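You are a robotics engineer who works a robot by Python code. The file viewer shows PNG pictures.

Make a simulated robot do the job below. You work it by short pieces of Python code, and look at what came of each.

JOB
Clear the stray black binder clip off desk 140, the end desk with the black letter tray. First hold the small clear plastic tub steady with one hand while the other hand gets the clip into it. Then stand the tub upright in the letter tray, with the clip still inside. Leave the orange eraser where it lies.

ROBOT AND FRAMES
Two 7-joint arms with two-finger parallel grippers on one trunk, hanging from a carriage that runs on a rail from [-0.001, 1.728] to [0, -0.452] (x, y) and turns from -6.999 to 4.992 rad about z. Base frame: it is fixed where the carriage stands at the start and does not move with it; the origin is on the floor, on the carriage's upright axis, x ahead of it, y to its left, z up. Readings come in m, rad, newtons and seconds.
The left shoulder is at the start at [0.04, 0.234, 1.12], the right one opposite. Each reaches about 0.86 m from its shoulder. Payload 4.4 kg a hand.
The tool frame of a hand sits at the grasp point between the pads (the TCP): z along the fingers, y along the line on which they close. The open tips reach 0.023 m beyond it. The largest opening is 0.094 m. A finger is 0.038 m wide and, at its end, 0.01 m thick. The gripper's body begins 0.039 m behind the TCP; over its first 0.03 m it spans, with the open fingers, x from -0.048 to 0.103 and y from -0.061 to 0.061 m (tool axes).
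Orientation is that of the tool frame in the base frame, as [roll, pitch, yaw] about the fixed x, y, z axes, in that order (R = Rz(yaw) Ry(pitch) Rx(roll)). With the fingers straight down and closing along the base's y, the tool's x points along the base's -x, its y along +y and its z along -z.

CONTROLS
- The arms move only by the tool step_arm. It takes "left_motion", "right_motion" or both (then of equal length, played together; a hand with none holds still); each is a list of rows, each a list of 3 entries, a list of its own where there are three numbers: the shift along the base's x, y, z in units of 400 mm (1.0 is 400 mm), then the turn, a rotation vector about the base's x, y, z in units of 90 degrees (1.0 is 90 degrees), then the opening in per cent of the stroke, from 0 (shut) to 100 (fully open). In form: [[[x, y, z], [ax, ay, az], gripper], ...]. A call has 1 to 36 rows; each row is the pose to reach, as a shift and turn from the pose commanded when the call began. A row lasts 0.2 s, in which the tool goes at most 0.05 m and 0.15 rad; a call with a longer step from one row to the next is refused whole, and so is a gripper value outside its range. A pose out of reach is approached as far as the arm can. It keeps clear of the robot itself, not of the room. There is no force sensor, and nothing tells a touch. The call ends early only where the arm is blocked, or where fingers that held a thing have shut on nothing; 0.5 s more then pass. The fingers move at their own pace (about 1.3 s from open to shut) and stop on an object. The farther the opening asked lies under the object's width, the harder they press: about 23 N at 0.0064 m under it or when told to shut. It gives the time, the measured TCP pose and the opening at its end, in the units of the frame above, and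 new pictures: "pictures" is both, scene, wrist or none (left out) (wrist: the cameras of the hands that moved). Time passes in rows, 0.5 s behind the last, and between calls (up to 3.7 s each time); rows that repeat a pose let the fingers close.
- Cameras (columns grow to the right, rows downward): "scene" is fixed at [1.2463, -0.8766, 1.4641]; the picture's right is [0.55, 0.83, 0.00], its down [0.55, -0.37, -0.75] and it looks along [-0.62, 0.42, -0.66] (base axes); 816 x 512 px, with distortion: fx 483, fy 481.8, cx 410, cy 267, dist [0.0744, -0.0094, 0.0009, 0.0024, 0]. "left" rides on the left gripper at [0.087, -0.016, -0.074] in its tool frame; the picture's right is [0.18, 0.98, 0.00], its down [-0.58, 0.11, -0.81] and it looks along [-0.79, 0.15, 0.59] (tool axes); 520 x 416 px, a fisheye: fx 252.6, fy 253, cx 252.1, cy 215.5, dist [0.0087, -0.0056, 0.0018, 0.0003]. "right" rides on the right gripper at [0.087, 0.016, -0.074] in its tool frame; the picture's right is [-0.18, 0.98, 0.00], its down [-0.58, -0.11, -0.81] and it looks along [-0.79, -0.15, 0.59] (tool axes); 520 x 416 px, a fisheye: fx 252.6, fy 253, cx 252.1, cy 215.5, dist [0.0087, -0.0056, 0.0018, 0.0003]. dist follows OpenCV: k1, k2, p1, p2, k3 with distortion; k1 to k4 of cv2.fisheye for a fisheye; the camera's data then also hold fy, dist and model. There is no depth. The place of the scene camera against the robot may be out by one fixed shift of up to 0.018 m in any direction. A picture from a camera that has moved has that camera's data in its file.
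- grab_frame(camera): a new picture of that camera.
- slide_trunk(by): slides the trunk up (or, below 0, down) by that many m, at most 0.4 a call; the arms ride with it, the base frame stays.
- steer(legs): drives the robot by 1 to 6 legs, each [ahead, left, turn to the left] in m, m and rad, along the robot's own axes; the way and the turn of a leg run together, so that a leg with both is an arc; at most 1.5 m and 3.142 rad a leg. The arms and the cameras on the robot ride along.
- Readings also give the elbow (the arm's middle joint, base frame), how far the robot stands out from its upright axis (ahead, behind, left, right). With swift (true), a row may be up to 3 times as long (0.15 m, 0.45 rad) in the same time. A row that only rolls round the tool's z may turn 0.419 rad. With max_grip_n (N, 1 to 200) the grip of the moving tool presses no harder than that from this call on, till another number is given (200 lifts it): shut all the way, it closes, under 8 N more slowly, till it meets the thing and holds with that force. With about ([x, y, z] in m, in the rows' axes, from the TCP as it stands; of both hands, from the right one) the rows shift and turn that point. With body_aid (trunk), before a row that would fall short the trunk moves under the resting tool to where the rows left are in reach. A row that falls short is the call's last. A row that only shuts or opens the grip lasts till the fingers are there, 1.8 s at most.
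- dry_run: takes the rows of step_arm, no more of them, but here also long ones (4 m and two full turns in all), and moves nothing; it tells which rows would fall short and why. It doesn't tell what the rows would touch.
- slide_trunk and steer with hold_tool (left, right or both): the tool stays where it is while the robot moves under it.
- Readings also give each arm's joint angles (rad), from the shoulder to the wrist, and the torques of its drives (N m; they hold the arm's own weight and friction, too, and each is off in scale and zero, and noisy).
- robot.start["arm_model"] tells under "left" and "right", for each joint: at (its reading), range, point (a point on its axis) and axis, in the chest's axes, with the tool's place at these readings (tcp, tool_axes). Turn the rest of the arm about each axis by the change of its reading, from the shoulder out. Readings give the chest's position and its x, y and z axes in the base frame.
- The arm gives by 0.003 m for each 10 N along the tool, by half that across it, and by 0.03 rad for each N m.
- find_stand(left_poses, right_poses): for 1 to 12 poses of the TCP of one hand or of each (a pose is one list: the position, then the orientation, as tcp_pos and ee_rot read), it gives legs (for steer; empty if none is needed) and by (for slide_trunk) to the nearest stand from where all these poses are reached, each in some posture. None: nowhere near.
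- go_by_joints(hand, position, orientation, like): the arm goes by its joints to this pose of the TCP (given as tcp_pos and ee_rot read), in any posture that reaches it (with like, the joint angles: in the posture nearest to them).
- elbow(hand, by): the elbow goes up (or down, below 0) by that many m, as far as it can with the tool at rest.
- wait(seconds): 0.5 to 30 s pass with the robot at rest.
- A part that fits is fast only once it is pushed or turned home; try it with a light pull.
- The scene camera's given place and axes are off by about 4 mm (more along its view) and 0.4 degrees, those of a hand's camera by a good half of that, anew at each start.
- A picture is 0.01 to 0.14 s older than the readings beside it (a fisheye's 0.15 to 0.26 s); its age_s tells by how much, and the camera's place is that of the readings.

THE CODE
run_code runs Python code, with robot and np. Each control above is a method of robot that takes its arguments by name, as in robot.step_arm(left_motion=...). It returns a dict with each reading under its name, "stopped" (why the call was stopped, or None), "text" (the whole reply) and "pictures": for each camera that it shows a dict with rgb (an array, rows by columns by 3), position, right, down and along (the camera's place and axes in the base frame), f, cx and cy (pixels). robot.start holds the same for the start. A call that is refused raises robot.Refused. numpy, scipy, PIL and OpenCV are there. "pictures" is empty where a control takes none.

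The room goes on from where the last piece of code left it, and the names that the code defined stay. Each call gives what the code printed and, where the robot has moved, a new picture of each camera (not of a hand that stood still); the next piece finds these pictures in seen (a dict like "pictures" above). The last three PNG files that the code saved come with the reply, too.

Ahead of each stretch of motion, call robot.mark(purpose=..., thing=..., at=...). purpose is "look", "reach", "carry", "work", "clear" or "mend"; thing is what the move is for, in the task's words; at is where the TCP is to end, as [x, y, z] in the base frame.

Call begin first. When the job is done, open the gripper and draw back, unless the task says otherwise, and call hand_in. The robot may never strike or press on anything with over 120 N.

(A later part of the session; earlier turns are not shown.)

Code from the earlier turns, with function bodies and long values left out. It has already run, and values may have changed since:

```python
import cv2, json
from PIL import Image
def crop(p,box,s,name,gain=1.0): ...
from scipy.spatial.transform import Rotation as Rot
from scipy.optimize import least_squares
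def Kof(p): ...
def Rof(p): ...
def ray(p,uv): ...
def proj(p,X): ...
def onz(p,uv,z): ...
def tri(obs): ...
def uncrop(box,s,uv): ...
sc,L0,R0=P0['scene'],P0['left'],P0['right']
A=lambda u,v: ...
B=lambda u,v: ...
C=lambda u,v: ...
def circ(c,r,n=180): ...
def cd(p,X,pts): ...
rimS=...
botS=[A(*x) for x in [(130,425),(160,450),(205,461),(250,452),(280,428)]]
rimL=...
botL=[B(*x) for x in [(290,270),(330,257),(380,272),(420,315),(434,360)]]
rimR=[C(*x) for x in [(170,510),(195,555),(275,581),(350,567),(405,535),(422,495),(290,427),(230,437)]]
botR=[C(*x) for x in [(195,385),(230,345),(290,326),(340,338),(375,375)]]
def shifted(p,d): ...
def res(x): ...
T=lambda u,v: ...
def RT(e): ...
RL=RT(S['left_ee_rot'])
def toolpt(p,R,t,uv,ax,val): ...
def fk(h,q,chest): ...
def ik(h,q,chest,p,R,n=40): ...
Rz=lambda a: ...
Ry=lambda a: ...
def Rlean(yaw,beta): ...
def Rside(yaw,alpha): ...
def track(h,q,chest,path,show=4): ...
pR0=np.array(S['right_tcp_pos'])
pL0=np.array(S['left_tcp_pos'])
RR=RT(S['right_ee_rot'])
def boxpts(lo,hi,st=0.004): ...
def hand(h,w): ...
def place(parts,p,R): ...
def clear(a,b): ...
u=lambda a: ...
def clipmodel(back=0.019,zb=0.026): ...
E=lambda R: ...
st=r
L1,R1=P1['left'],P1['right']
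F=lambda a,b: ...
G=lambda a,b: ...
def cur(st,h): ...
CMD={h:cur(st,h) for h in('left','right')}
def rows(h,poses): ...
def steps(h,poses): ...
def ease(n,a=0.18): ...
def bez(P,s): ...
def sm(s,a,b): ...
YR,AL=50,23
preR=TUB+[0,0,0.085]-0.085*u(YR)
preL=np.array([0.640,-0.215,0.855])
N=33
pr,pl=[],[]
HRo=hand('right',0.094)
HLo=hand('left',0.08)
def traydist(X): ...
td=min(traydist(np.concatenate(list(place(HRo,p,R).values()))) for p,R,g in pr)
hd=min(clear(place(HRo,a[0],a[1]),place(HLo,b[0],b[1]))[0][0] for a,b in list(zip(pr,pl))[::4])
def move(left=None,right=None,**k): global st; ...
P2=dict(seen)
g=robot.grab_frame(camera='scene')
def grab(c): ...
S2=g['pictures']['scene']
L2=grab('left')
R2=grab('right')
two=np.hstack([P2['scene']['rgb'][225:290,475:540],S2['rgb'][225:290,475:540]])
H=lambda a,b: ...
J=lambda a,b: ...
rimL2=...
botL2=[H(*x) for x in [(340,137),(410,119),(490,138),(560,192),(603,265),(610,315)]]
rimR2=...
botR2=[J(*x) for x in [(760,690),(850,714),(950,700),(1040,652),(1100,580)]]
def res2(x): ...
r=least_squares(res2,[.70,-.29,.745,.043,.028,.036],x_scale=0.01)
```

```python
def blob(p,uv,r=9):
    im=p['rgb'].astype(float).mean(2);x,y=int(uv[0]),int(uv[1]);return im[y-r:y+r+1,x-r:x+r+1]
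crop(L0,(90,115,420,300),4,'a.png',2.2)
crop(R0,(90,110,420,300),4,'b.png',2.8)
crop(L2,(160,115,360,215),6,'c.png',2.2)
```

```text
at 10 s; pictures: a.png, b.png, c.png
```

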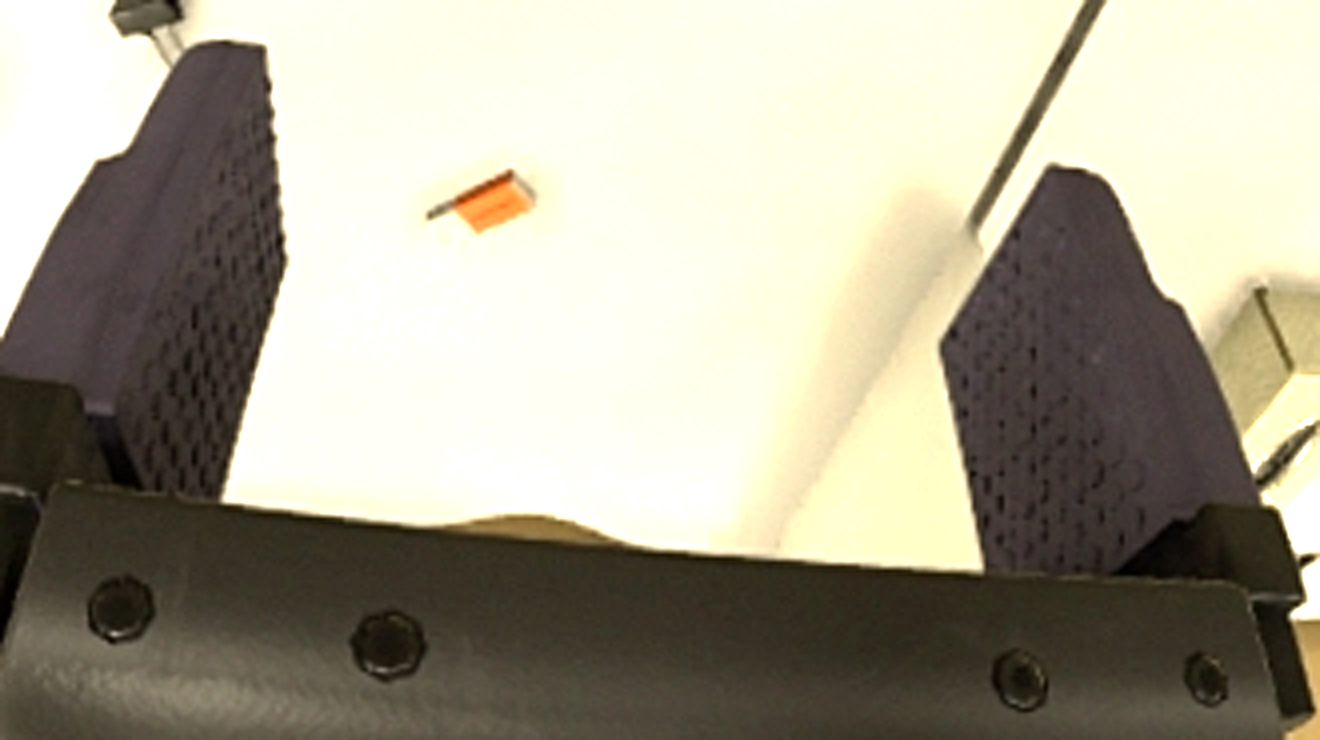

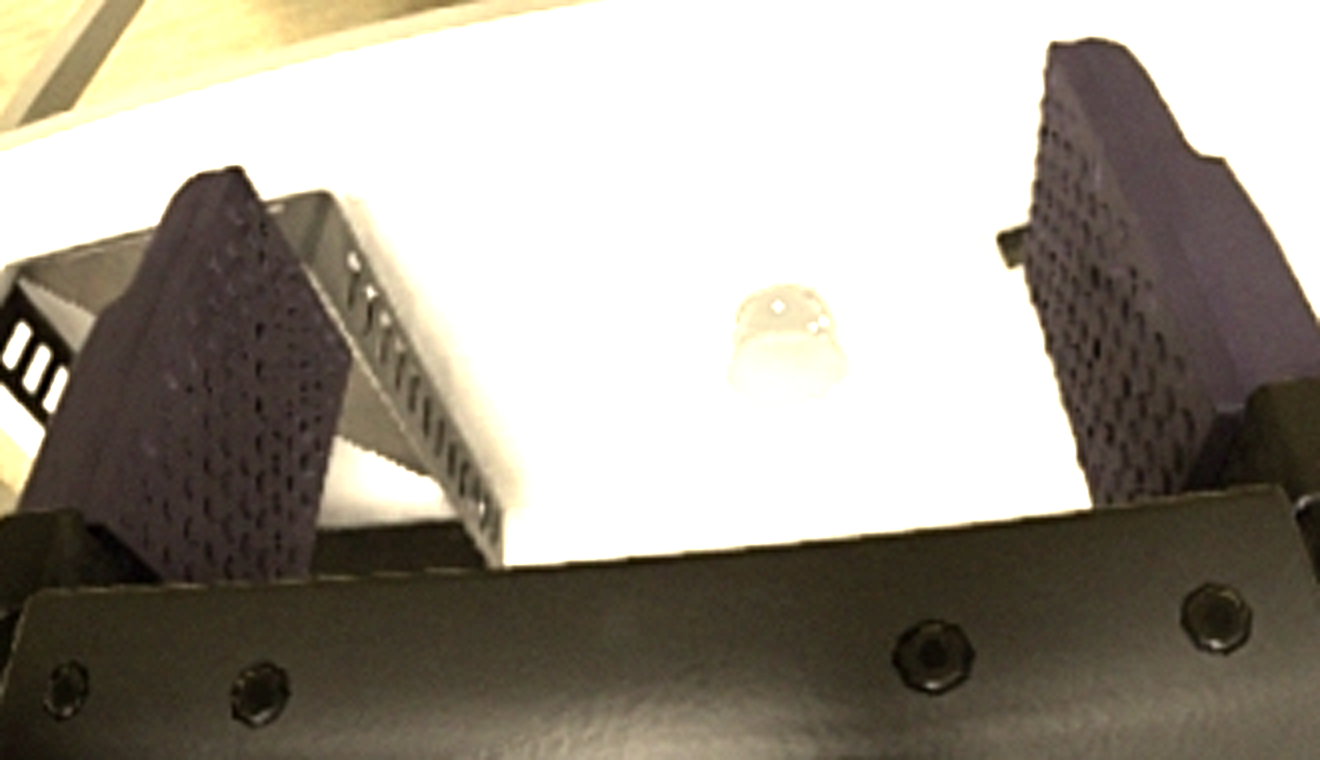

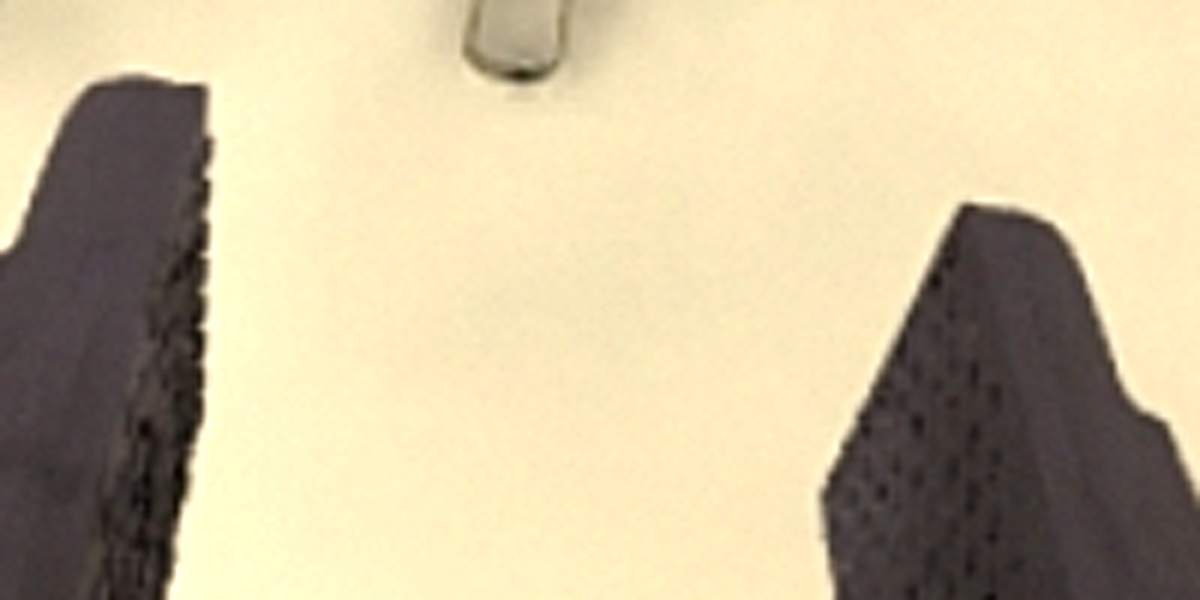

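```python
LA=lambda a,b:uncrop((90,115),4,(a,b));RA=lambda a,b:uncrop((90,110),4,(a,b));LC=lambda a,b:uncrop((160,115),6,(a,b))
def adj(p,m,n=None):
    R=Rof(p);q=dict(p);pos=p['position']+R@m[:3];R=R@Rot.from_rotvec(m[3:6]).as_matrix()
    if n is not None: pos=pos+n[:3];R=Rot.from_rotvec(n[3:]).as_matrix()@R
    q['position']=pos;q['right'],q['down'],q['along']=R.T;return q
def intool(p,t,R):
    q=dict(p);q['position']=R.T@(p['position']-t)
    for k in('right','down','along'):q[k]=R.T@p[k]
    return q
TC={'left':intool(L0,pL0,RL),'right':intool(R0,pR0,RR)}
print(TC['left']['position'],TC['right']['position'])
FR={'L0':(L0,'left'),'L1':(L1,'left'),'L2':(L2,'left'),'R0':(R0,'right'),'R1':(R1,'right'),'R2':(R2,'right'),'S':(sc,'scene')}
SC=lambda a,b:uncrop((485,225),24,(a,b))
PT={'bb-':[('L0',B(715,193)),('L1',F(917,138)),('L2',H(1045,86)),('R2',J(267,643)),('R0',C(710,228)),('R1',G(674,155)),('S',SC(210,515))],
    'bb+':[('L0',B(822,160)),('L1',F(1068,128)),('L2',H(1298,123)),('R2',J(125,610)),('R1',G(786,107))],
    'bt-':[('L0',B(696,232)),('L2',H(1033,143)),('R2',J(230,567))],
    'bt+':[('L2',H(1301,180)),('R2',J(78,541)),('S',SC(422,212)),('R1',G(817,160)),('L1',F(1083,180))],
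    'tray':[('L1',uncrop((10,55),6,(527,515))),('R1',(309,192.5)),('S',T(515,485))],
    'c1':[('L0',(381,72)),('R0',(513,106)),('S',(579,158))],
    'c2':[('S',(137,334)),('R0',(45,166)),('R1',(173,125))]}
rimL1=[F(*x) for x in [(81,340),(110,425),(180,474),(270,489),(370,465),(435,405),(451,345),(425,280),(110,280),(265,210)]]
botL1=[F(*x) for x in [(135,185),(190,130),(265,112),(340,130),(395,185)]]
CI=[(0,'S',rimS,botS),(0,'L0',rimL,botL),(0,'R0',rimR,botR),(0,'L1',rimL1,botL1),(1,'L2',rimL2,botL2),(1,'R2',rimR2,botR2)]
def solveBA():
    V={'left':np.zeros(6),'right':np.zeros(6),'scene':np.zeros(6),'tub':np.array([.745,.043,.029,.036]),'t0':np.array([.68,-.361]),'t1':np.array([.695,-.3]),'fin':np.array([.018,.019,0.]),'scr':np.array([.028,-.045,.018,.036])}
    for k in FR:V['n'+k]=np.zeros(6)
    for k,o in PT.items():V[k]=tri([(FR[a][0],b) for a,b in o])[0]
    keys=list(V);idx=np.cumsum([0]+[len(V[k]) for k in keys])
    un=lambda x:{k:x[idx[i]:idx[i+1]] for i,k in enumerate(keys)}
    def f(x):
        v=un(x);o=[]
        cam={k:adj(p,v[h],v['n'+k]) for k,(p,h) in FR.items()}
        for h in('left','right'):o+=list(v[h]/[.002,.002,.003,.004,.004,.004])
        o+=list(v['scene']/[.01,.01,.012,.007,.007,.007])
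        for k in FR:o+=list(v['n'+k]/[.0008,.0008,.0008,.002,.002,.002])
        for k,ob in PT.items():
            for a,b in ob:o+=list((proj(cam[a],v[k])-b)/(1.0 if k[0]=='c' else .4))
        z0,h,r0,r1=v['tub']
        for k in('bb-','bb+','c1','c2'):o.append((v[k][2]-z0)/.0005)
        for i,a,rim,bot in CI:
            c=v['t%d'%i]
            o+=list(np.array(cd(cam[a],circ((*c,z0+h),r1,90),np.array(rim))+cd(cam[a],circ((*c,z0),r0,90),np.array(bot)))/.6)
        fx,fz,dy=v['fin'];sx,sz,s1,s2=v['scr']
        cl,cr=adj(TC['left'],v['left']),adj(TC['right'],v['right'])
        w=.047+dy;w2=.029+dy
        for c,X,uv in [(cl,(fx,-w,fz),LA(265,45)),(cl,(-fx,-w,fz),LA(287,260)),(cl,(fx,w,fz),LA(1050,164)),(cl,(-fx,w,fz),LA(939,346)),
            (cl,(fx,-w2,fz),LC(208,86)),(cl,(fx,w2,fz),LC(963,203)),(cl,(-fx,w2,fz),LC(820,494)),
            (cr,(fx,-w,fz),RA(240,166)),(cr,(-fx,-w,fz),RA(352,355)),(cr,(fx,w,fz),RA(1050,42)),
            (cl,(sx,-s2,sz),LA(121,609)),(cl,(sx,-s1,sz),LA(388,645)),(cl,(sx,s1,sz),LA(1021,680)),(cl,(sx,s2,sz),LA(1206,679)),
            (cr,(sx,-s2,sz),RA(66,690)),(cr,(sx,-s1,sz),RA(260,694)),(cr,(sx,s1,sz),RA(933,656)),(cr,(sx,s2,sz),RA(1217,619))]:
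            o+=list((proj(c,X)-uv)/.6)
        o.append(dy/.0005);o.append((fx-.0185)/.001)
        return np.array(o)
    r=least_squares(f,np.concatenate([V[k] for k in keys]),x_scale=0.002,loss='soft_l1',f_scale=2,max_nfev=30)
    v=un(r.x);sd=un(np.sqrt(np.diag(np.linalg.inv(r.jac.T@r.jac))))
    print('rms',np.sqrt((r.fun**2).mean()),np.abs(r.fun).max())
    for k in keys:print(k,v[k],sd[k] if k[0]!='n' else '')
    return v
V=solveBA()
```

```text
[ 0.0858 -0.0159 -0.0745] [ 0.0848  0.0148 -0.0752]
rms 0.5302507887186879 1.8365944206568467
left [-0.0005  0.0011  0.     -0.0018  0.0015  0.0007] [0.0003 0.0009 0.0011 0.0023 0.002  0.0015]
right [ 0.001   0.0015  0.0035  0.0009 -0.0002 -0.0036] [0.0002 0.0009 0.0011 0.0021 0.0017 0.0015]
scene [ 0.0031  0.0121  0.0033 -0.0033 -0.0036 -0.0035] [0.0045 0.0049 0.0034 0.0048 0.0043 0.0038]
tub [0.7454 0.0441 0.0276 0.0361] [0.0013 0.0005 0.0003 0.0002]
t0 [ 0.6809 -0.362 ] [0.001  0.0008]
t1 [ 0.6959 -0.3015] [0.0009 0.0008]
fin [0.0183 0.0178 0.0005] [0.0002 0.001  0.0003]
scr [ 0.0262 -0.0524  0.0214  0.039 ] [0.0006 0.0011 0.0003 0.0005]
nL0 [-0.0006 -0.0002  0.0002 -0.0011  0.0009 -0.0005] 
nL1 [-0.0004  0.0008  0.0008  0.0018 -0.0004  0.001 ] 
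nL2 [ 0.0013 -0.0009 -0.0004 -0.0002 -0.0004 -0.0011] 
nR0 [-0.0001 -0.0001 -0.0001 -0.0002  0.0008 -0.0006] 
nR1 [ 0.0002  0.0003 -0.0001 -0.0002  0.0001  0.0002] 
nR2 [-0.0002  0.0001 -0.0002 -0.0009  0.0002  0.0008] 
nS [ 0.     -0.     -0.0001 -0.0001 -0.0002  0.0004] 
bb- [ 0.6315 -0.2353  0.7454] [0.0009 0.0008 0.0013]
bb+ [ 0.6203 -0.2051  0.7453] [0.0009 0.0009 0.0014]
bt- [ 0.6337 -0.2347  0.76  ] [0.0009 0.0008 0.0014]
bt+ [ 0.6218 -0.2052  0.7611] [0.0009 0.0009 0.0014]
tray [ 0.7028 -0.7133  0.7489] [0.0016 0.0012 0.0017]
c1 [0.4566 0.2306 0.7453] [0.002  0.0025 0.0014]
c2 [ 0.4614 -0.9695  0.7452] [0.0022 0.0021 0.0014]
at 10 s; pictures: none, as the robot has not moved
```

```python
ZD=0.7454;TUB=np.array([0.696,-0.3015,ZD]);CB=np.array([0.6259,-0.2202,ZD]);CY=21
def hand(h,w):
    s=1 if h=='right' else -1
    parts={}
    f=np.r_[boxpts((-.019,w/2,0),(.019,w/2+.010,.023),.002),boxpts((-.019,w/2,-.058),(.019,w/2+.014,0),.002)]
    parts['fing']=np.r_[f,f*[1,-1,1]]
    parts['body']=boxpts((-.030,-.048,-.095),(.030,.048,-.039))
    parts['box']=boxpts((-.048,-.017,-.092),(-.03,.017,-.046))
    parts['wrist']=boxpts((-.042,-.042,-.2),(.042,.042,-.095),.006)
    Rc=np.array([[-.18*s,.98,0],[-.58,-.11*s,-.81],[-.79,-.15*s,.59]]).T
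    parts['cam']=boxpts((-.013,-.013,-.026),(.013,.013,.002))@Rc.T+[.087,.016*s,-.074]
    return parts
HR=hand('right',0.071);HLo=hand('left',0.052);HL=hand('left',0.039);HL['clip']=clipmodel()
gL=CB+0.017*u(CY)+[0,0,.0255]
fm=lambda c:[(float(x),y,z) for x,y,z in c]
ch=np.array(st['chest position'])
for yr in (55,62,70):
    al,hh,off=23,.037,.012
    gR=TUB+[0,0,hh]-off*u(yr)
    a=place(HR,gR,Rside(yr,al));a['rim']=circ(TUB+[0,0,.044],.0355)
    q,e,pts=ik('right',st['right_joint angles'],ch,gR,Rside(yr,al),200)
    print(yr,'pick',fm(clear(a,place(HLo,gL,Rlean(CY,0)))),np.round(q,2),round(e,4),pts[3])
    for yl,be,hl in ((-90,30,.052),(-100,28,.052),(-110,25,.052),(-100,28,.056)):
        Rl=Rlean(yl,be);p=TUB+[0,0,hl]-0.017*u(yl)-Rl@[.019,0,.023]
        q,e,pts=ik('left',[1.3,0.2,-1.4,0.8,1.6,-1.2,-1.1],ch,p,Rl,200)
        print('    ',yl,be,hl,fm(clear(a,place(HL,p,Rl))),np.round(q,2),round(e,4))
```

```text
55 pick [(0.014, 'fing', 'fing'), (0.018, 'fing', 'body'), (0.026, 'rim', 'fing')] [ 1.22  0.06 -1.82  0.87  0.19  0.08 -1.91] 0.0 [ 0.3914 -0.6405  0.9837]
     -90 30 0.052 [(0.001, 'fing', 'fing'), (0.005, 'body', 'clip'), (0.008, 'rim', 'fing')] [ 1.25  0.3  -1.31  0.77  1.74 -1.26 -1.23] 0.0
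     -100 28 0.052 [(0.002, 'fing', 'fing'), (0.004, 'body', 'clip'), (0.008, 'rim', 'fing')] [ 1.28  0.22 -1.33  0.6   1.75 -1.36 -1.46] 0.0
     -110 25 0.052 [(0.003, 'body', 'clip'), (0.004, 'fing', 'fing'), (0.008, 'rim', 'fing')] [ 1.32  0.11 -1.36  0.4   1.75 -1.45 -1.7 ] 0.0
     -100 28 0.056 [(0.004, 'body', 'clip'), (0.005, 'fing', 'fing'), (0.01, 'body', 'fing')] [ 1.29  0.22 -1.33  0.61  1.75 -1.37 -1.45] 0.0
62 pick [(0.016, 'fing', 'fing'), (0.02, 'fing', 'body'), (0.026, 'rim', 'fing')] [ 1.25  0.03 -1.92  0.77  0.23  0.27 -1.9 ] 0.0 [ 0.3946 -0.6285  0.9934]
     -90 30 0.052 [(0.001, 'fing', 'fing'), (0.004, 'body', 'clip'), (0.008, 'rim', 'fing')] [ 1.25  0.3  -1.31  0.77  1.74 -1.26 -1.23] 0.0
     -100 28 0.052 [(0.003, 'fing', 'fing'), (0.004, 'body', 'clip'), (0.008, 'rim', 'fing')] [ 1.28  0.22 -1.33  0.6   1.75 -1.36 -1.46] 0.0
     -110 25 0.052 [(0.003, 'body', 'clip'), (0.006, 'fing', 'fing'), (0.008, 'rim', 'fing')] [ 1.32  0.11 -1.36  0.4   1.75 -1.45 -1.7 ] 0.0
     -100 28 0.056 [(0.003, 'body', 'clip'), (0.006, 'fing', 'fing'), (0.012, 'rim', 'fing')] [ 1.29  0.22 -1.33  0.61  1.75 -1.37 -1.45] 0.0
70 pick [(0.019, 'fing', 'fing'), (0.022, 'fing', 'body'), (0.026, 'rim', 'fing')] [ 1.27 -0.04 -2.03  0.59  0.26  0.52 -1.88] 0.0 [ 0.3935 -0.6048  0.9962]
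     -90 30 0.052 [(0.003, 'body', 'clip'), (0.003, 'fing', 'fing'), (0.008, 'rim', 'fing')] [ 1.25  0.3  -1.31  0.77  1.74 -1.26 -1.23] 0.0
     -100 28 0.052 [(0.004, 'body', 'clip'), (0.005, 'fing', 'fing'), (0.008, 'rim', 'fing')] [ 1.28  0.22 -1.33  0.6   1.75 -1.36 -1.46] 0.0
     -110 25 0.052 [(0.004, 'body', 'clip'), (0.008, 'rim', 'fing'), (0.009, 'fing', 'fing')] [ 1.32  0.11 -1.36  0.4   1.75 -1.45 -1.7 ] 0.0
     -100 28 0.056 [(0.003, 'body', 'clip'), (0.008, 'fing', 'fing'), (0.012, 'rim', 'fing')] [ 1.29  0.22 -1.33  0.61  1.75 -1.37 -1.45] 0.0
at 10 s; pictures: none, as the robot has not moved
```

```python
YR2=62
gR=TUB+[0,0,.037]-0.013*u(YR2)
p0=CMD['right'][0]
pr=[(bez([p0,gR-0.07*u(YR2)+[0,0,0.018],gR],s),Rside(YR+(YR2-YR)*sm(s,0,0.6),AL),100) for s in ease(11,0.3)]
print(steps('right',pr))
tubpts=np.concatenate([circ(TUB+[0,0,z],0.0276+z*0.193) for z in np.linspace(0,.044,8)])
print([float(clear(place(HRo,p,R),{'t':tubpts})[0][0]) for p,R,g in pr])
d=robot.dry_run(right_motion=rows('right',pr))['text'];print(d)
if 'every row' in d:
    robot.mark(purpose="reach",thing="small clear plastic tub",at=[float(x) for x in gR])
    move(None,pr)
```

```text
(np.float64(0.016409992747139994), 0.05934036877990113)
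[inf, inf, inf, 0.056, 0.045, 0.033, 0.022, 0.014, 0.011, 0.011, 0.011]
every row is in reach
t: 12.7
left_tcp_pos: [0.6401, -0.2133, 0.8557]
left_ee_rot: [-3.14, -0.001, -2.809]
left_gripper_width: 0.058
left_joint angles: [1.396, 0.506, -1.56, 1.222, 1.454, -1.447, 1.051]
left_joint torques: [25.8, 1.42, 10.33, 0.01, -0.11, 0.14, 0.38]
left_elbow: [0.3763, -0.0264, 1.06]
right_tcp_pos: [0.6876, -0.3133, 0.7859]
right_ee_rot: [3.141, -1.174, 1.08]
right_gripper_width: 0.094
right_joint angles: [1.243, 0.049, -1.874, 0.799, 0.145, 0.251, -1.854]
right_joint torques: [26.19, -1.47, 6.29, -0.05, 0.18, 0.17, 0.03]
right_elbow: [0.3947, -0.6382, 0.9927]
right joints allow a turn about the tool's z of: [5.411, -1.745]
trunk travel left (down, up): [-0.257, 0.513]
robot x, y, heading: [-0.002, -0.4141, 0.004]
stands out: [0.752, 0.094, 0.46, 0.304]
chest position: [0.0017, -0.4138, 1.121]
chest axes: [[1.0, 0.0035, 0.0001], [-0.0035, 1.0, 0.0001], [-0.0001, -0.0001, 1.0]]
right err [-0.0023 -0.0003  0.0035] [ 0.004  -0.0024 -0.0027]
at 13 s; pictures: scene, right
```

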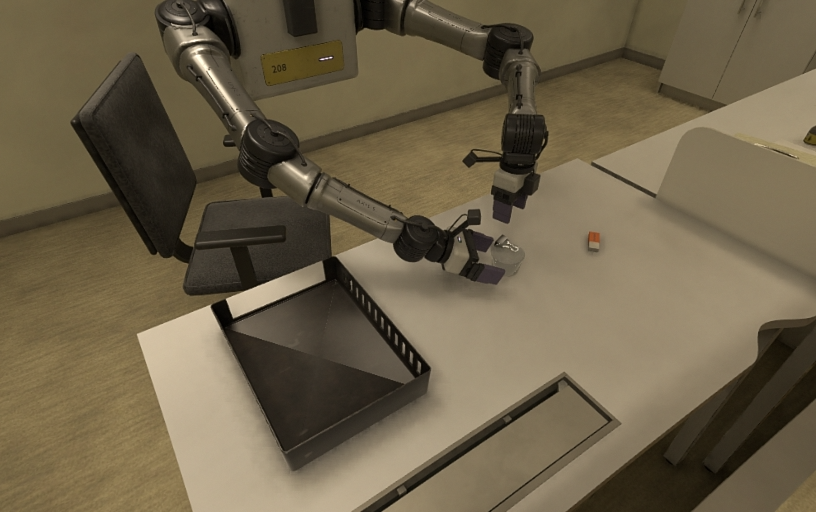

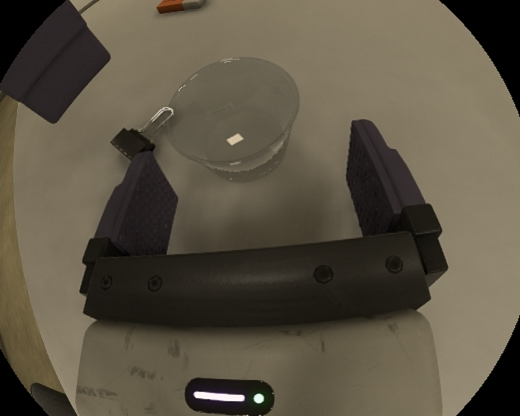

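```python
P3=dict(seen)
S3,L3,R3=grab('scene'),grab('left'),grab('right')
def cam(p,h): return adj(p,V[h])
def overlay(p,h,curves,box,s,name,gain=1.8):
    x0,y0,x1,y1=box
    c=cv2.resize(p['rgb'][y0:y1,x0:x1],None,fx=s,fy=s,interpolation=cv2.INTER_CUBIC)
    c=np.clip(c.astype(float)*gain,0,255).astype(np.uint8)
    for X in curves:
        for q in (np.atleast_2d(proj(cam(p,h),X))-(x0,y0)+.5)*s-.5: cv2.circle(c,(int(round(q[0])),int(round(q[1]))),2,(255,0,0),-1)
    Image.fromarray(c).save(name)
tc=lambda c:[circ(c+[0,0,.0441],.0361,36),circ(c,.0276,24)]
overlay(R3,'right',tc(TUB),(100,40,340,230),5,'a.png')
overlay(L3,'left',tc(TUB),(0,20,290,210),4,'b.png')
overlay(S3,'scene',tc(TUB),(440,200,560,300),9,'c.png',1.5)
print(R3['position'],P3['right']['position'],L3['position'],L2['position'])
```

```text
[ 0.6865 -0.3525  0.8944] [ 0.6865 -0.3525  0.8944] [ 0.562  -0.2563  0.9308] [ 0.5619 -0.2564  0.9307]
at 13 s; pictures: a.png, b.png, c.png
```

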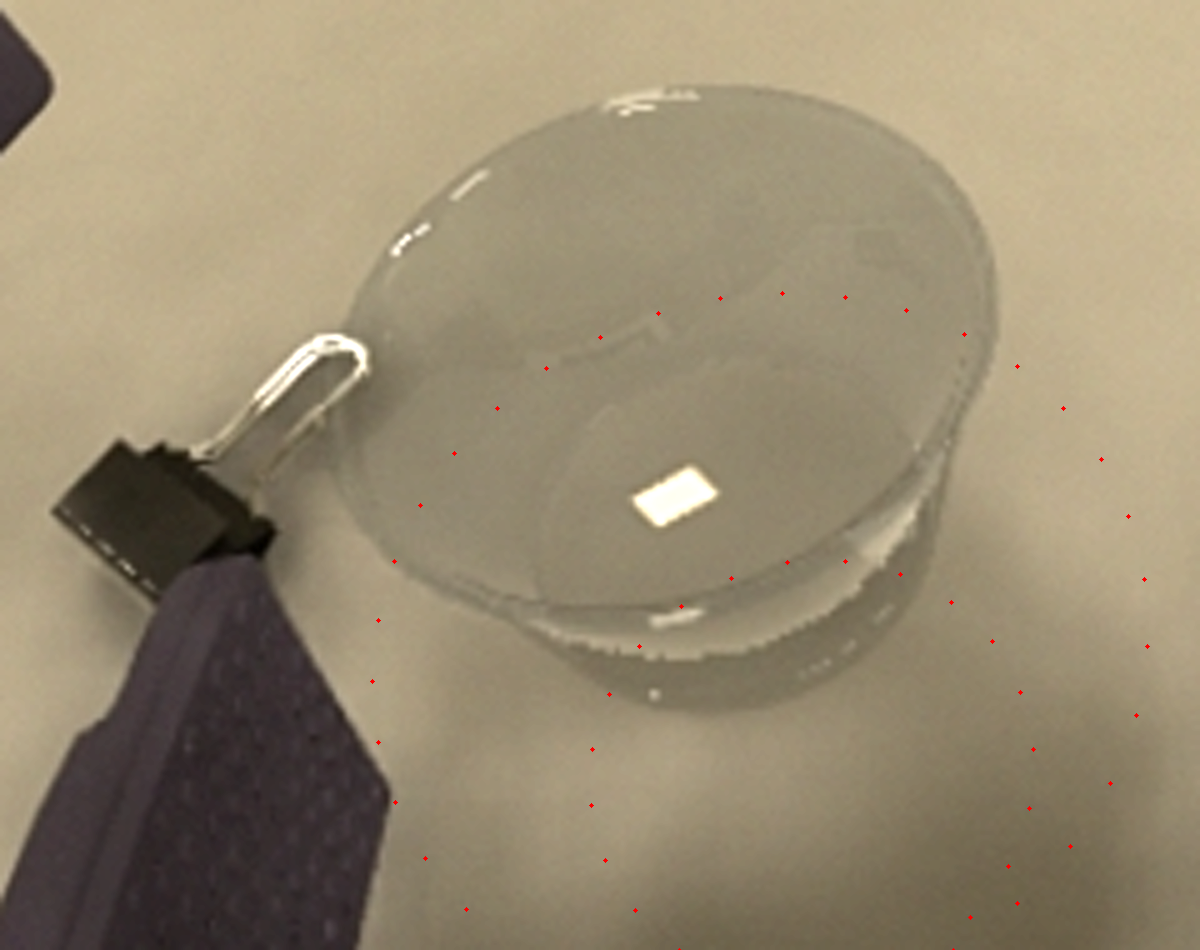

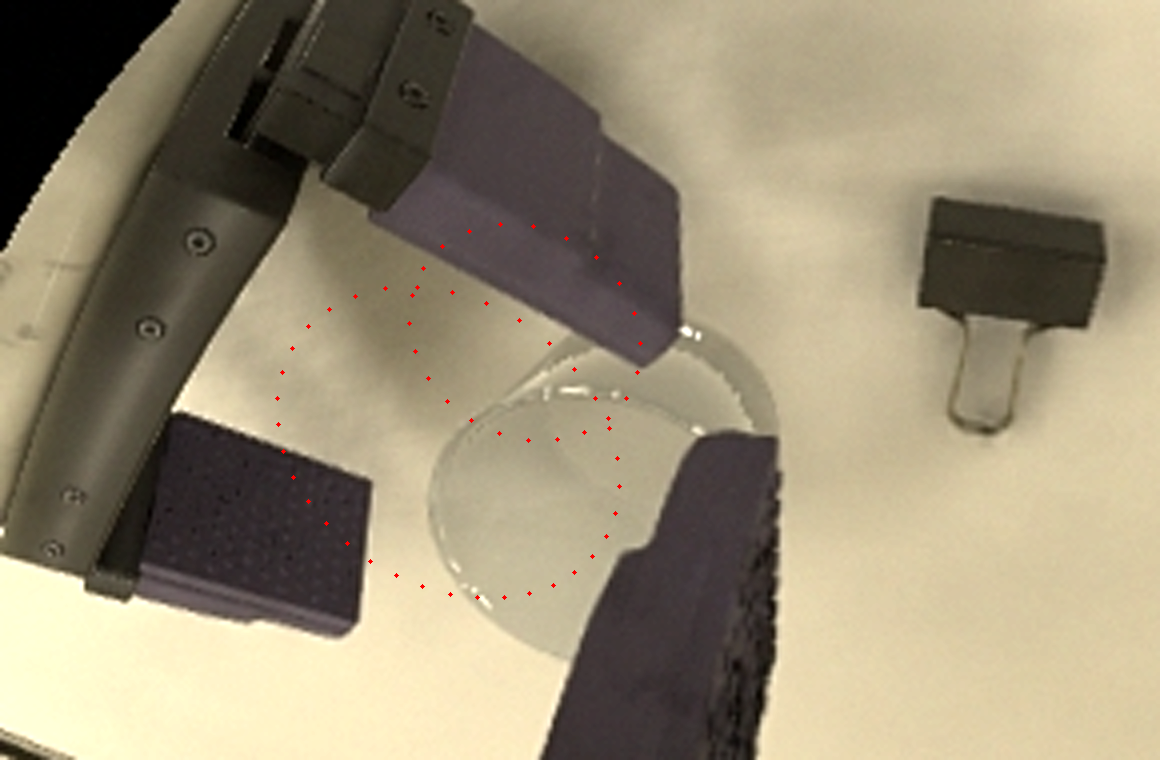

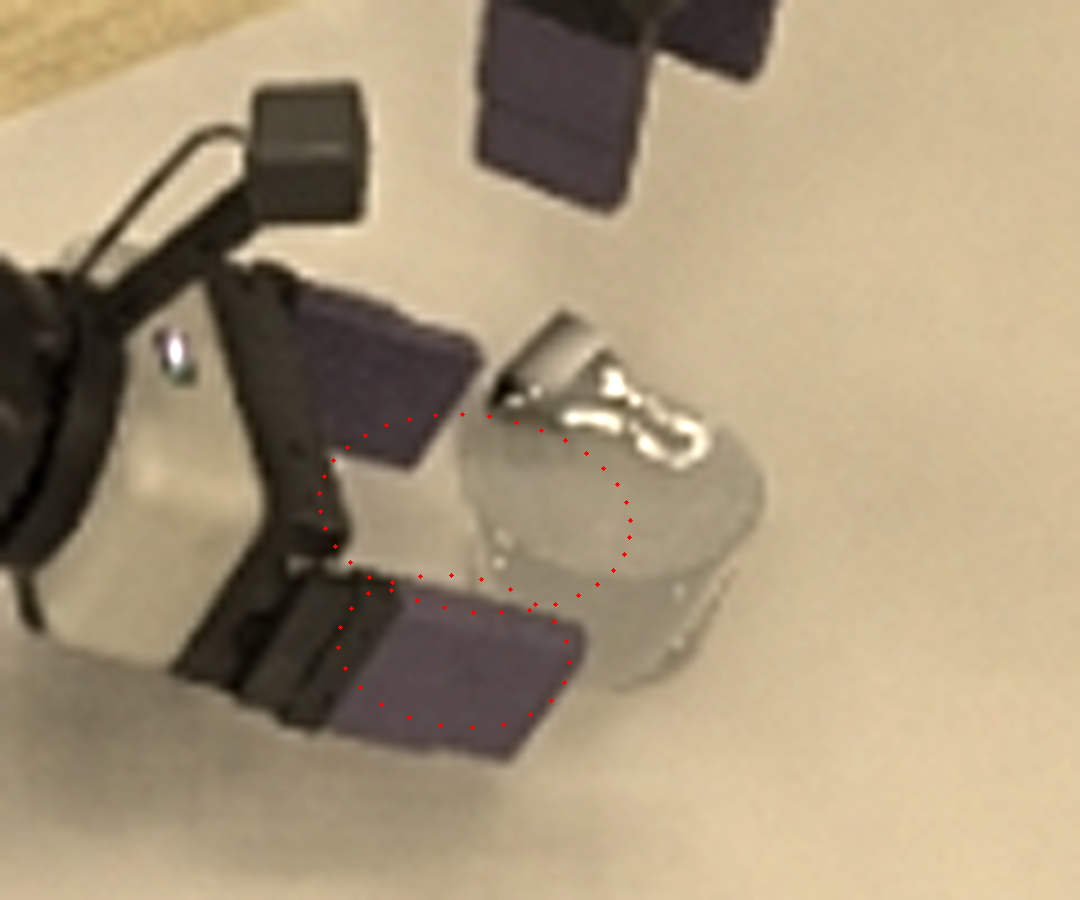

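```python
def fitrim(p,h,pts,z=ZD+.0441,x0=(.71,-.27)):
    c=cam(p,h)
    r=least_squares(lambda x:cd(c,circ((x[0],x[1],z),.0361),np.array(pts)),x0,x_scale=.01)
    return r.x,round(float(np.abs(r.fun).max()),1)
a=lambda x,y:uncrop((100,40),5,(x,y));b=lambda x,y:uncrop((0,20),4,(x,y));c=lambda x,y:uncrop((440,200),9,(x,y));d2=lambda x,y:uncrop((475,225),10,(x,y))
print('R3',fitrim(R3,'right',[a(*x) for x in [(328,420),(385,255),(480,168),(600,103),(730,84),(860,115),(960,195),(998,300),(970,400),(850,535),(580,611),(440,592),(360,525)]]))
print('L3',fitrim(L3,'left',[b(*x) for x in [(428,500),(450,435),(510,397),(580,387),(660,403),(445,565),(500,625),(565,658)]]))
print('S3',fitrim(S3,'scene',[c(*x) for x in [(458,450),(480,510),(550,560),(650,580),(730,555),(765,495),(735,430)]]))
print('S2',fitrim(S2,'scene',[d2(*x) for x in [(132,275),(165,220),(160,335),(240,385),(340,401),(430,372),(478,305),(450,245)]]))
print('L2',fitrim(L2,'left',rimL2),'R2',fitrim(R2,'right',rimR2))
print([p.get('age_s') for p in (S2,L2,R2,S3,L3,R3)])
```

```text
R3 (array([ 0.706 , -0.2656]), 2.4)
L3 (array([ 0.7037, -0.2665]), 0.5)
S3 (array([ 0.7044, -0.2661]), 0.5)
S2 (array([ 0.7035, -0.2726]), 0.4)
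L2 (array([ 0.695 , -0.3004]), 0.8) R2 (array([ 0.6963, -0.3012]), 0.9)
[0.059, 0.216, 0.213, 0.086, 0.209, 0.206]
at 13 s; pictures: none, as the robot has not moved
```

```python
TUB=np.array([0.7047,-0.266,ZD])
YR2=59
gR=TUB+[0,0,.037]-0.012*u(YR2)
p0=CMD['right'][0]
pr=[(p0+(gR-p0)*s,Rside(62+(YR2-62)*s,AL),100) for s in ease(5,0.3)]
cm=clipmodel(0,0);clipW=CB+cm@Rlean(CY,0).T
tubpts=np.concatenate([circ(TUB+[0,0,z],0.0276+z*0.193) for z in np.linspace(0,.044,8)])
Lnow=place(hand('left',0.058),*cur(st,'left'))
for p,R,g in pr[1::3]:
    a_=place(HRo,p,R);print(fm(clear(a_,{'tub':tubpts})[:1]),fm(clear(a_,{'clip':clipW})[:1]),fm(clear(a_,Lnow)[:2]))
print(ik('right',st['right_joint angles'],ch,gR,pr[-1][1],200)[:2])
d=robot.dry_run(right_motion=rows('right',pr))['text'];print(d)
if 'every row' in d and clear(a_,Lnow)[0][0]>0.012 and clear(a_,{'clip':clipW})[0][0]>0.007:
    robot.mark(purpose="reach",thing="small clear plastic tub",at=[float(x) for x in gR])
    move(None,pr)
    overlay(grab('right'),'right',tc(TUB),(100,70,400,270),4,'a.png')
    overlay(grab('left'),'left',tc(TUB),(0,20,290,210),4,'b.png')
```

```text
[(0.005, 'fing', 'tub')] [(0.028, 'fing', 'clip')] [(0.033, 'fing', 'fing'), (0.039, 'body', 'fing')]
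[(0.011, 'fing', 'tub')] [(0.01, 'fing', 'clip')] [(0.017, 'body', 'fing'), (0.022, 'fing', 'fing')]
(array([ 1.2241, -0.0973, -1.8997,  0.6061,  0.1596,  0.256 , -1.8102]), np.float64(7.616356286876771e-06))
every row is in reach
t: 14.0
left_tcp_pos: [0.6399, -0.2132, 0.8557]
left_ee_rot: [-3.14, -0.001, -2.809]
left_gripper_width: 0.058
left_joint angles: [1.396, 0.506, -1.56, 1.222, 1.454, -1.447, 1.051]
left_joint torques: [25.52, 1.16, 10.59, -0.15, -0.03, 0.28, 0.34]
left_elbow: [0.3763, -0.0264, 1.06]
right_tcp_pos: [0.6975, -0.2767, 0.7823]
right_ee_rot: [-3.139, -1.175, 1.033]
right_gripper_width: 0.094
right_joint angles: [1.222, -0.087, -1.883, 0.616, 0.143, 0.257, -1.808]
right_joint torques: [25.8, -3.45, 5.16, -0.79, 0.23, 0.2, 0.02]
right_elbow: [0.3871, -0.586, 0.9844]
right joints allow a turn about the tool's z of: [5.236, -1.745]
trunk travel left (down, up): [-0.257, 0.513]
robot x, y, heading: [-0.002, -0.4141, 0.004]
stands out: [0.761, 0.094, 0.46, 0.296]
chest position: [0.0017, -0.4137, 1.121]
chest axes: [[1.0, 0.0035, 0.0], [-0.0035, 1.0, 0.0001], [0.0, -0.0001, 1.0]]
right err [-0.001  -0.0004 -0.0001] [ 0.0053 -0.002   0.0056]
at 14 s; pictures: scene, right, a.png, b.png
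```

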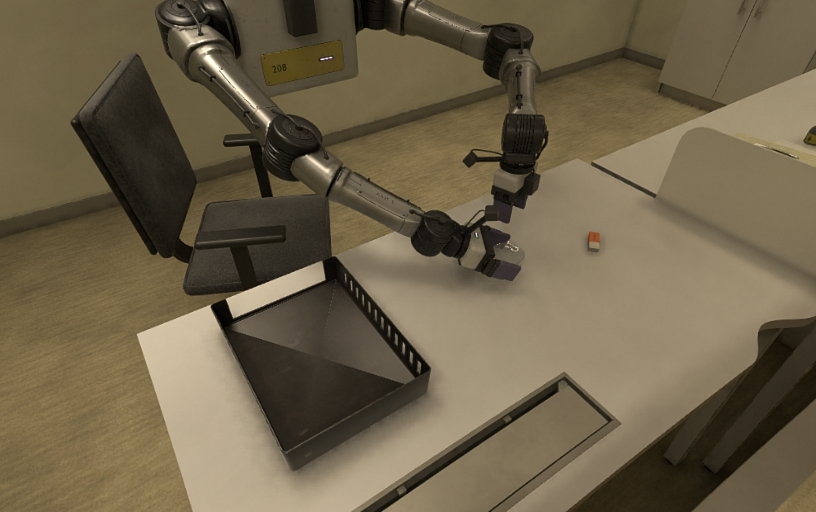

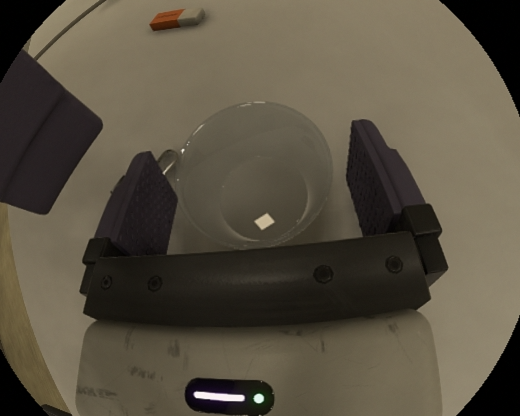

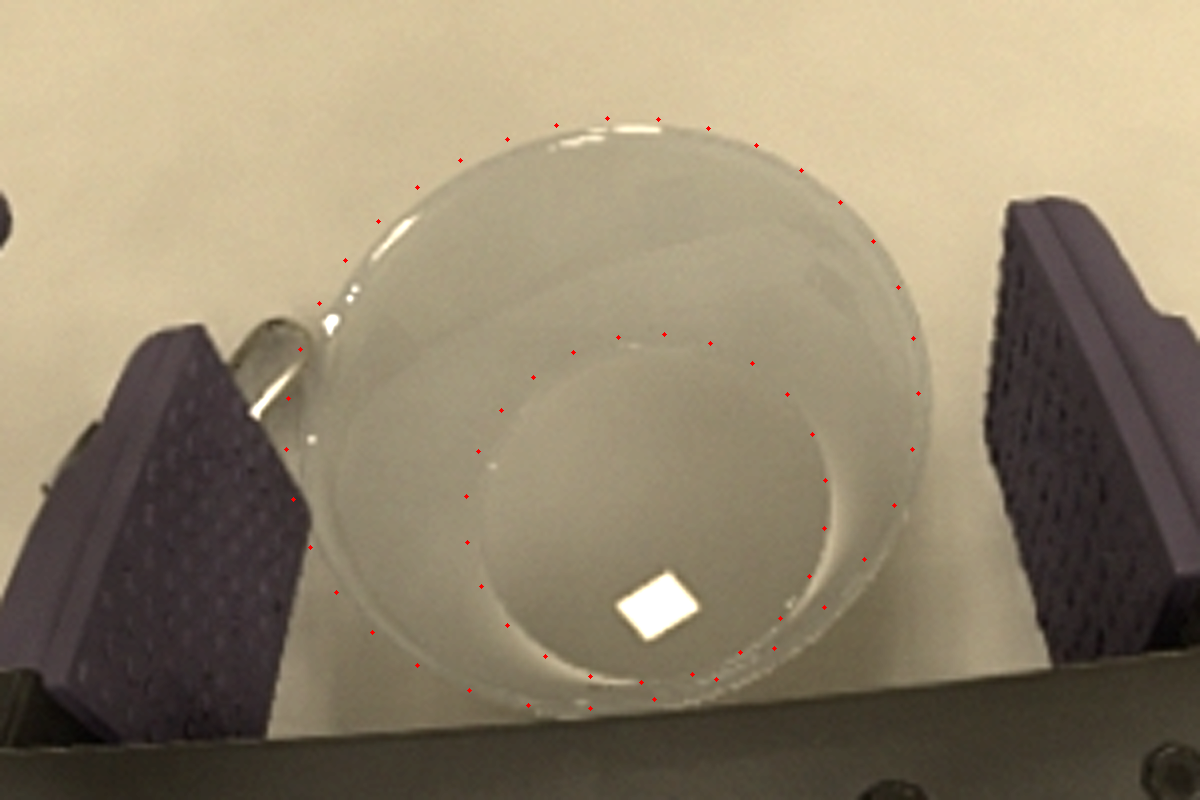

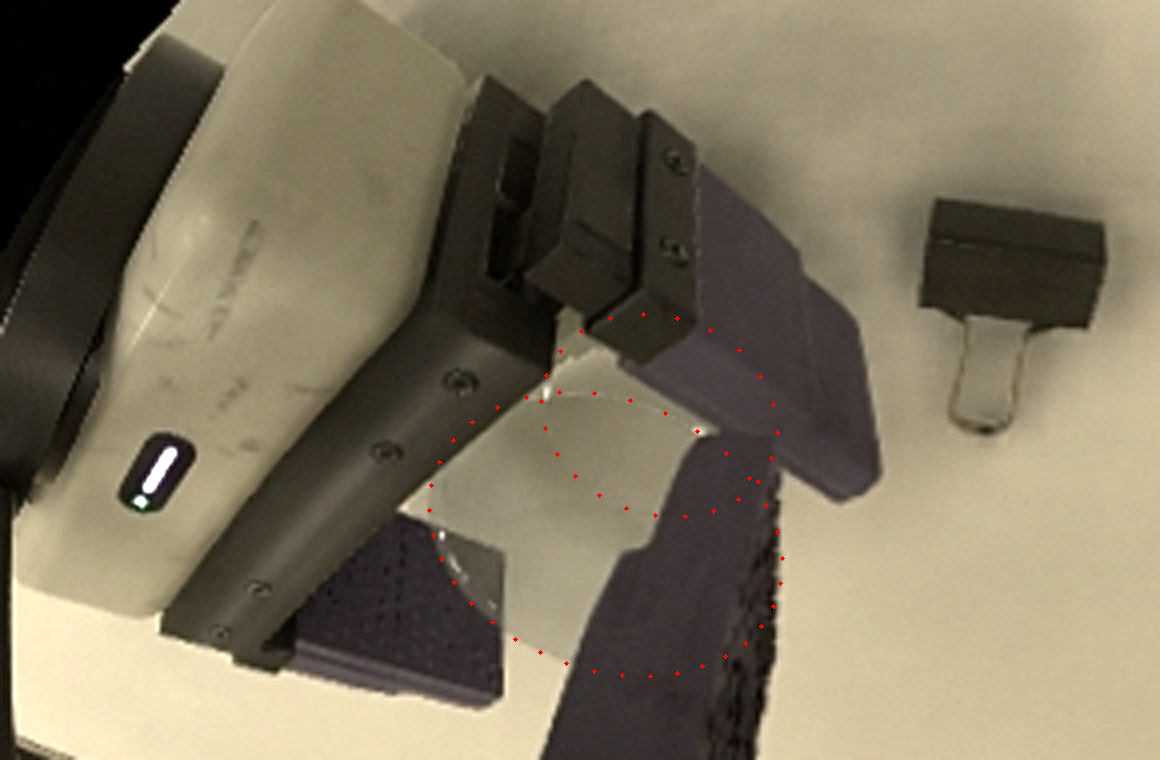

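```python
robot.mark(purpose="reach",thing="small clear plastic tub",at=[float(x) for x in gR])
move(None,[(*CMD['right'],0)],max_grip_n=8)
overlay(grab('right'),'right',tc(TUB),(100,70,400,270),4,'a.png')
```

```text
t: 16.9
left_tcp_pos: [0.64, -0.2134, 0.8556]
left_ee_rot: [-3.14, -0.001, -2.809]
left_gripper_width: 0.058
left_joint angles: [1.396, 0.506, -1.56, 1.222, 1.454, -1.447, 1.051]
left_joint torques: [25.74, 0.7, 9.7, -0.57, -0.13, 0.12, 0.39]
left_elbow: [0.3763, -0.0264, 1.06]
right_tcp_pos: [0.6977, -0.2769, 0.7824]
right_ee_rot: [-3.139, -1.175, 1.033]
right_gripper_width: 0.0685
right_joint angles: [1.222, -0.087, -1.883, 0.616, 0.143, 0.257, -1.808]
right_joint torques: [25.17, -2.95, 5.65, -0.39, 0.22, 0.16, -0.02]
right_elbow: [0.3871, -0.586, 0.9844]
right joints allow a turn about the tool's z of: [5.236, -1.745]
trunk travel left (down, up): [-0.257, 0.513]
robot x, y, heading: [-0.002, -0.4141, 0.004]
stands out: [0.75, 0.094, 0.46, 0.296]
chest position: [0.0017, -0.4139, 1.121]
chest axes: [[1.0, 0.0035, 0.0], [-0.0035, 1.0, 0.0], [0.0, 0.0, 1.0]]
right err [-0.0008 -0.0006  0.    ] [ 0.0053 -0.002   0.0056]
at 17 s; pictures: scene, right, a.png
```

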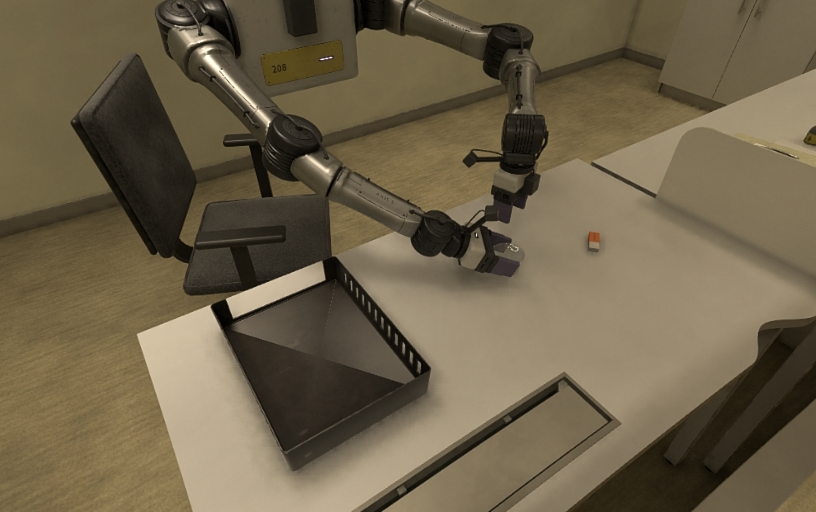

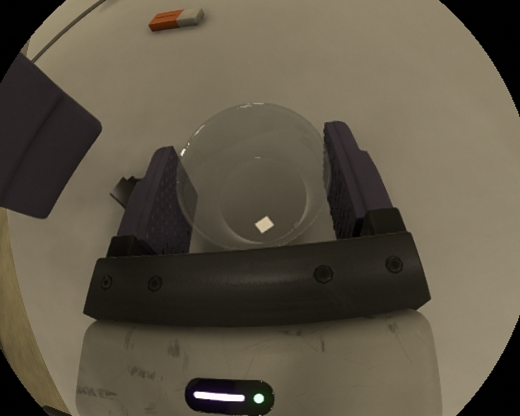

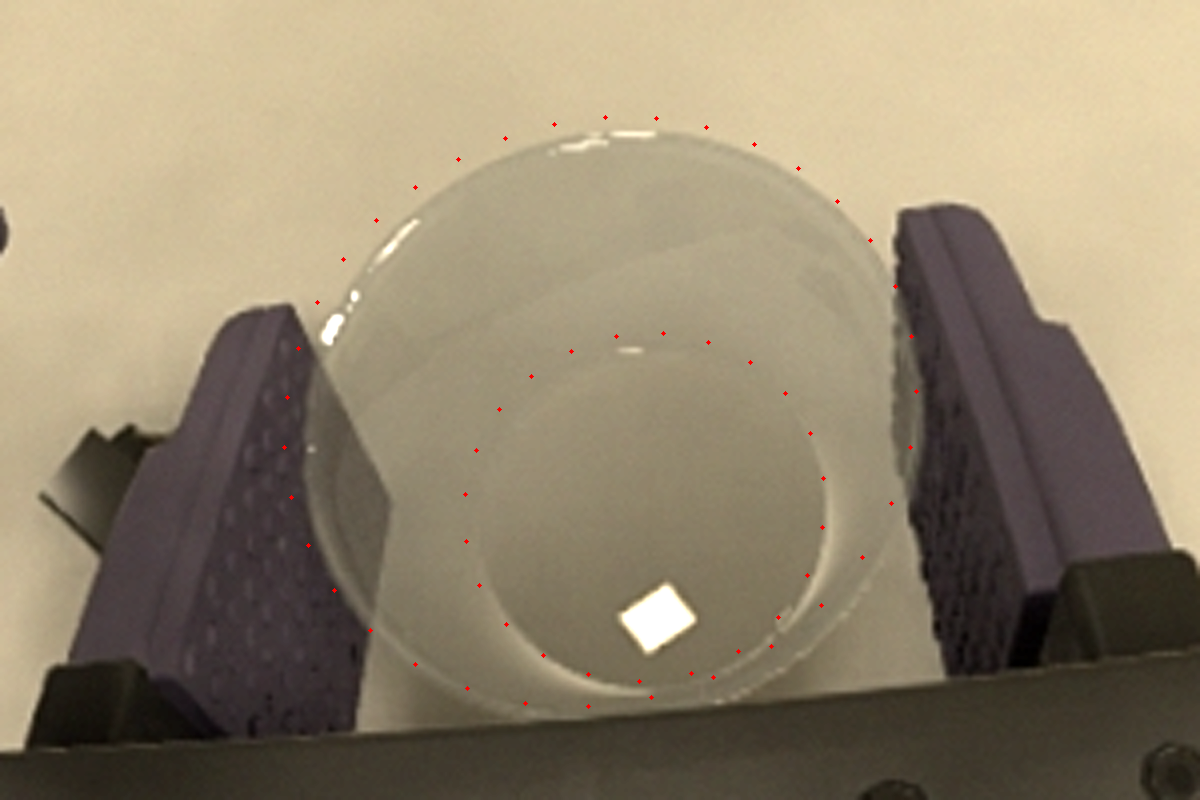

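```python
R4=grab('right');tL,RLc=cur(st,'left')
for uv in [(103,127),(47,219)]:print(toolpt(cam(R4,'right'),RLc,tL,uv,1,-0.036))
for uv in [(111,57),(56,124)]:print(toolpt(cam(R3,'right'),RLc,tL,uv,1,-0.036))
a4=lambda x,y:uncrop((100,70),4,(x,y))
c4,e4=fitrim(R4,'right',[a4(*x) for x in [(303,470),(325,335),(400,228),(500,158),(630,128),(750,150),(850,225),(922,400),(880,580),(800,660),(720,706),(440,688),(345,590)]]);print(c4,e4)
tR,RRc=cur(st,'right')
tubT=RRc.T@(np.r_[c4,ZD+.0441]-tR);print('rim centre in tool',tubT)
YR3=68;TUB2=np.array([0.666,-0.345,ZD])
gR2=TUB2+[0,0,.0372]-0.012*u(YR3)
gL=CB+0.0165*u(CY)+[0,0,.024]
n=12
eR=list(ease(7,0.3))+[1]*5;eL=[0]*3+list(ease(9,0.4))
pr=[(gR+(gR2-gR)*s+[0,0,0.010*np.sin(np.pi*s)**0.7 if s<1 else 0],Rside(YR2+(YR3-YR2)*s,AL),0) for s in eR]
pl=[(preL+(gL-preL)*s,Rlean(19+(CY-19)*s,0),62-6*min(1,2*s)) for s in eL]
HR=hand('right',0.07)
for i in (2,4,6,8,11):print(i,fm(clear(place(HR,*pr[i][:2]),place(hand('left',0.056),*pl[i][:2]))[:1]))
q,e,pts=ik('right',st['right_joint angles'],ch,gR2,pr[-1][1],200);print(q,pts[3:6],traydist(np.linspace(pts[3],pts[5],30)))
print(robot.dry_run(left_motion=rows('left',pl),right_motion=rows('right',pr))['text'])
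```

```text
[-0.0189 -0.036   0.0231]
[ 0.021  -0.036   0.0239]
[-0.0206 -0.036   0.0201]
[ 0.0175 -0.036   0.021 ]
[ 0.7049 -0.2689] 3.2
rim centre in tool [0.0106 0.0021 0.007 ]
2 [(0.033, 'fing', 'fing')]
4 [(0.043, 'fing', 'fing')]
6 [(0.056, 'fing', 'fing')]
8 [(0.053, 'fing', 'fing')]
11 [(0.046, 'fing', 'body')]
[ 1.2599  0.1964 -1.8879  0.9903  0.1167  0.306  -1.8926] [[ 0.3939 -0.6921  0.9976]
 [ 0.4773 -0.6432  0.9478]
 [ 0.6056 -0.4944  0.8459]] 0.08206946538715716
every row is in reach
at 17 s; pictures: scene
```

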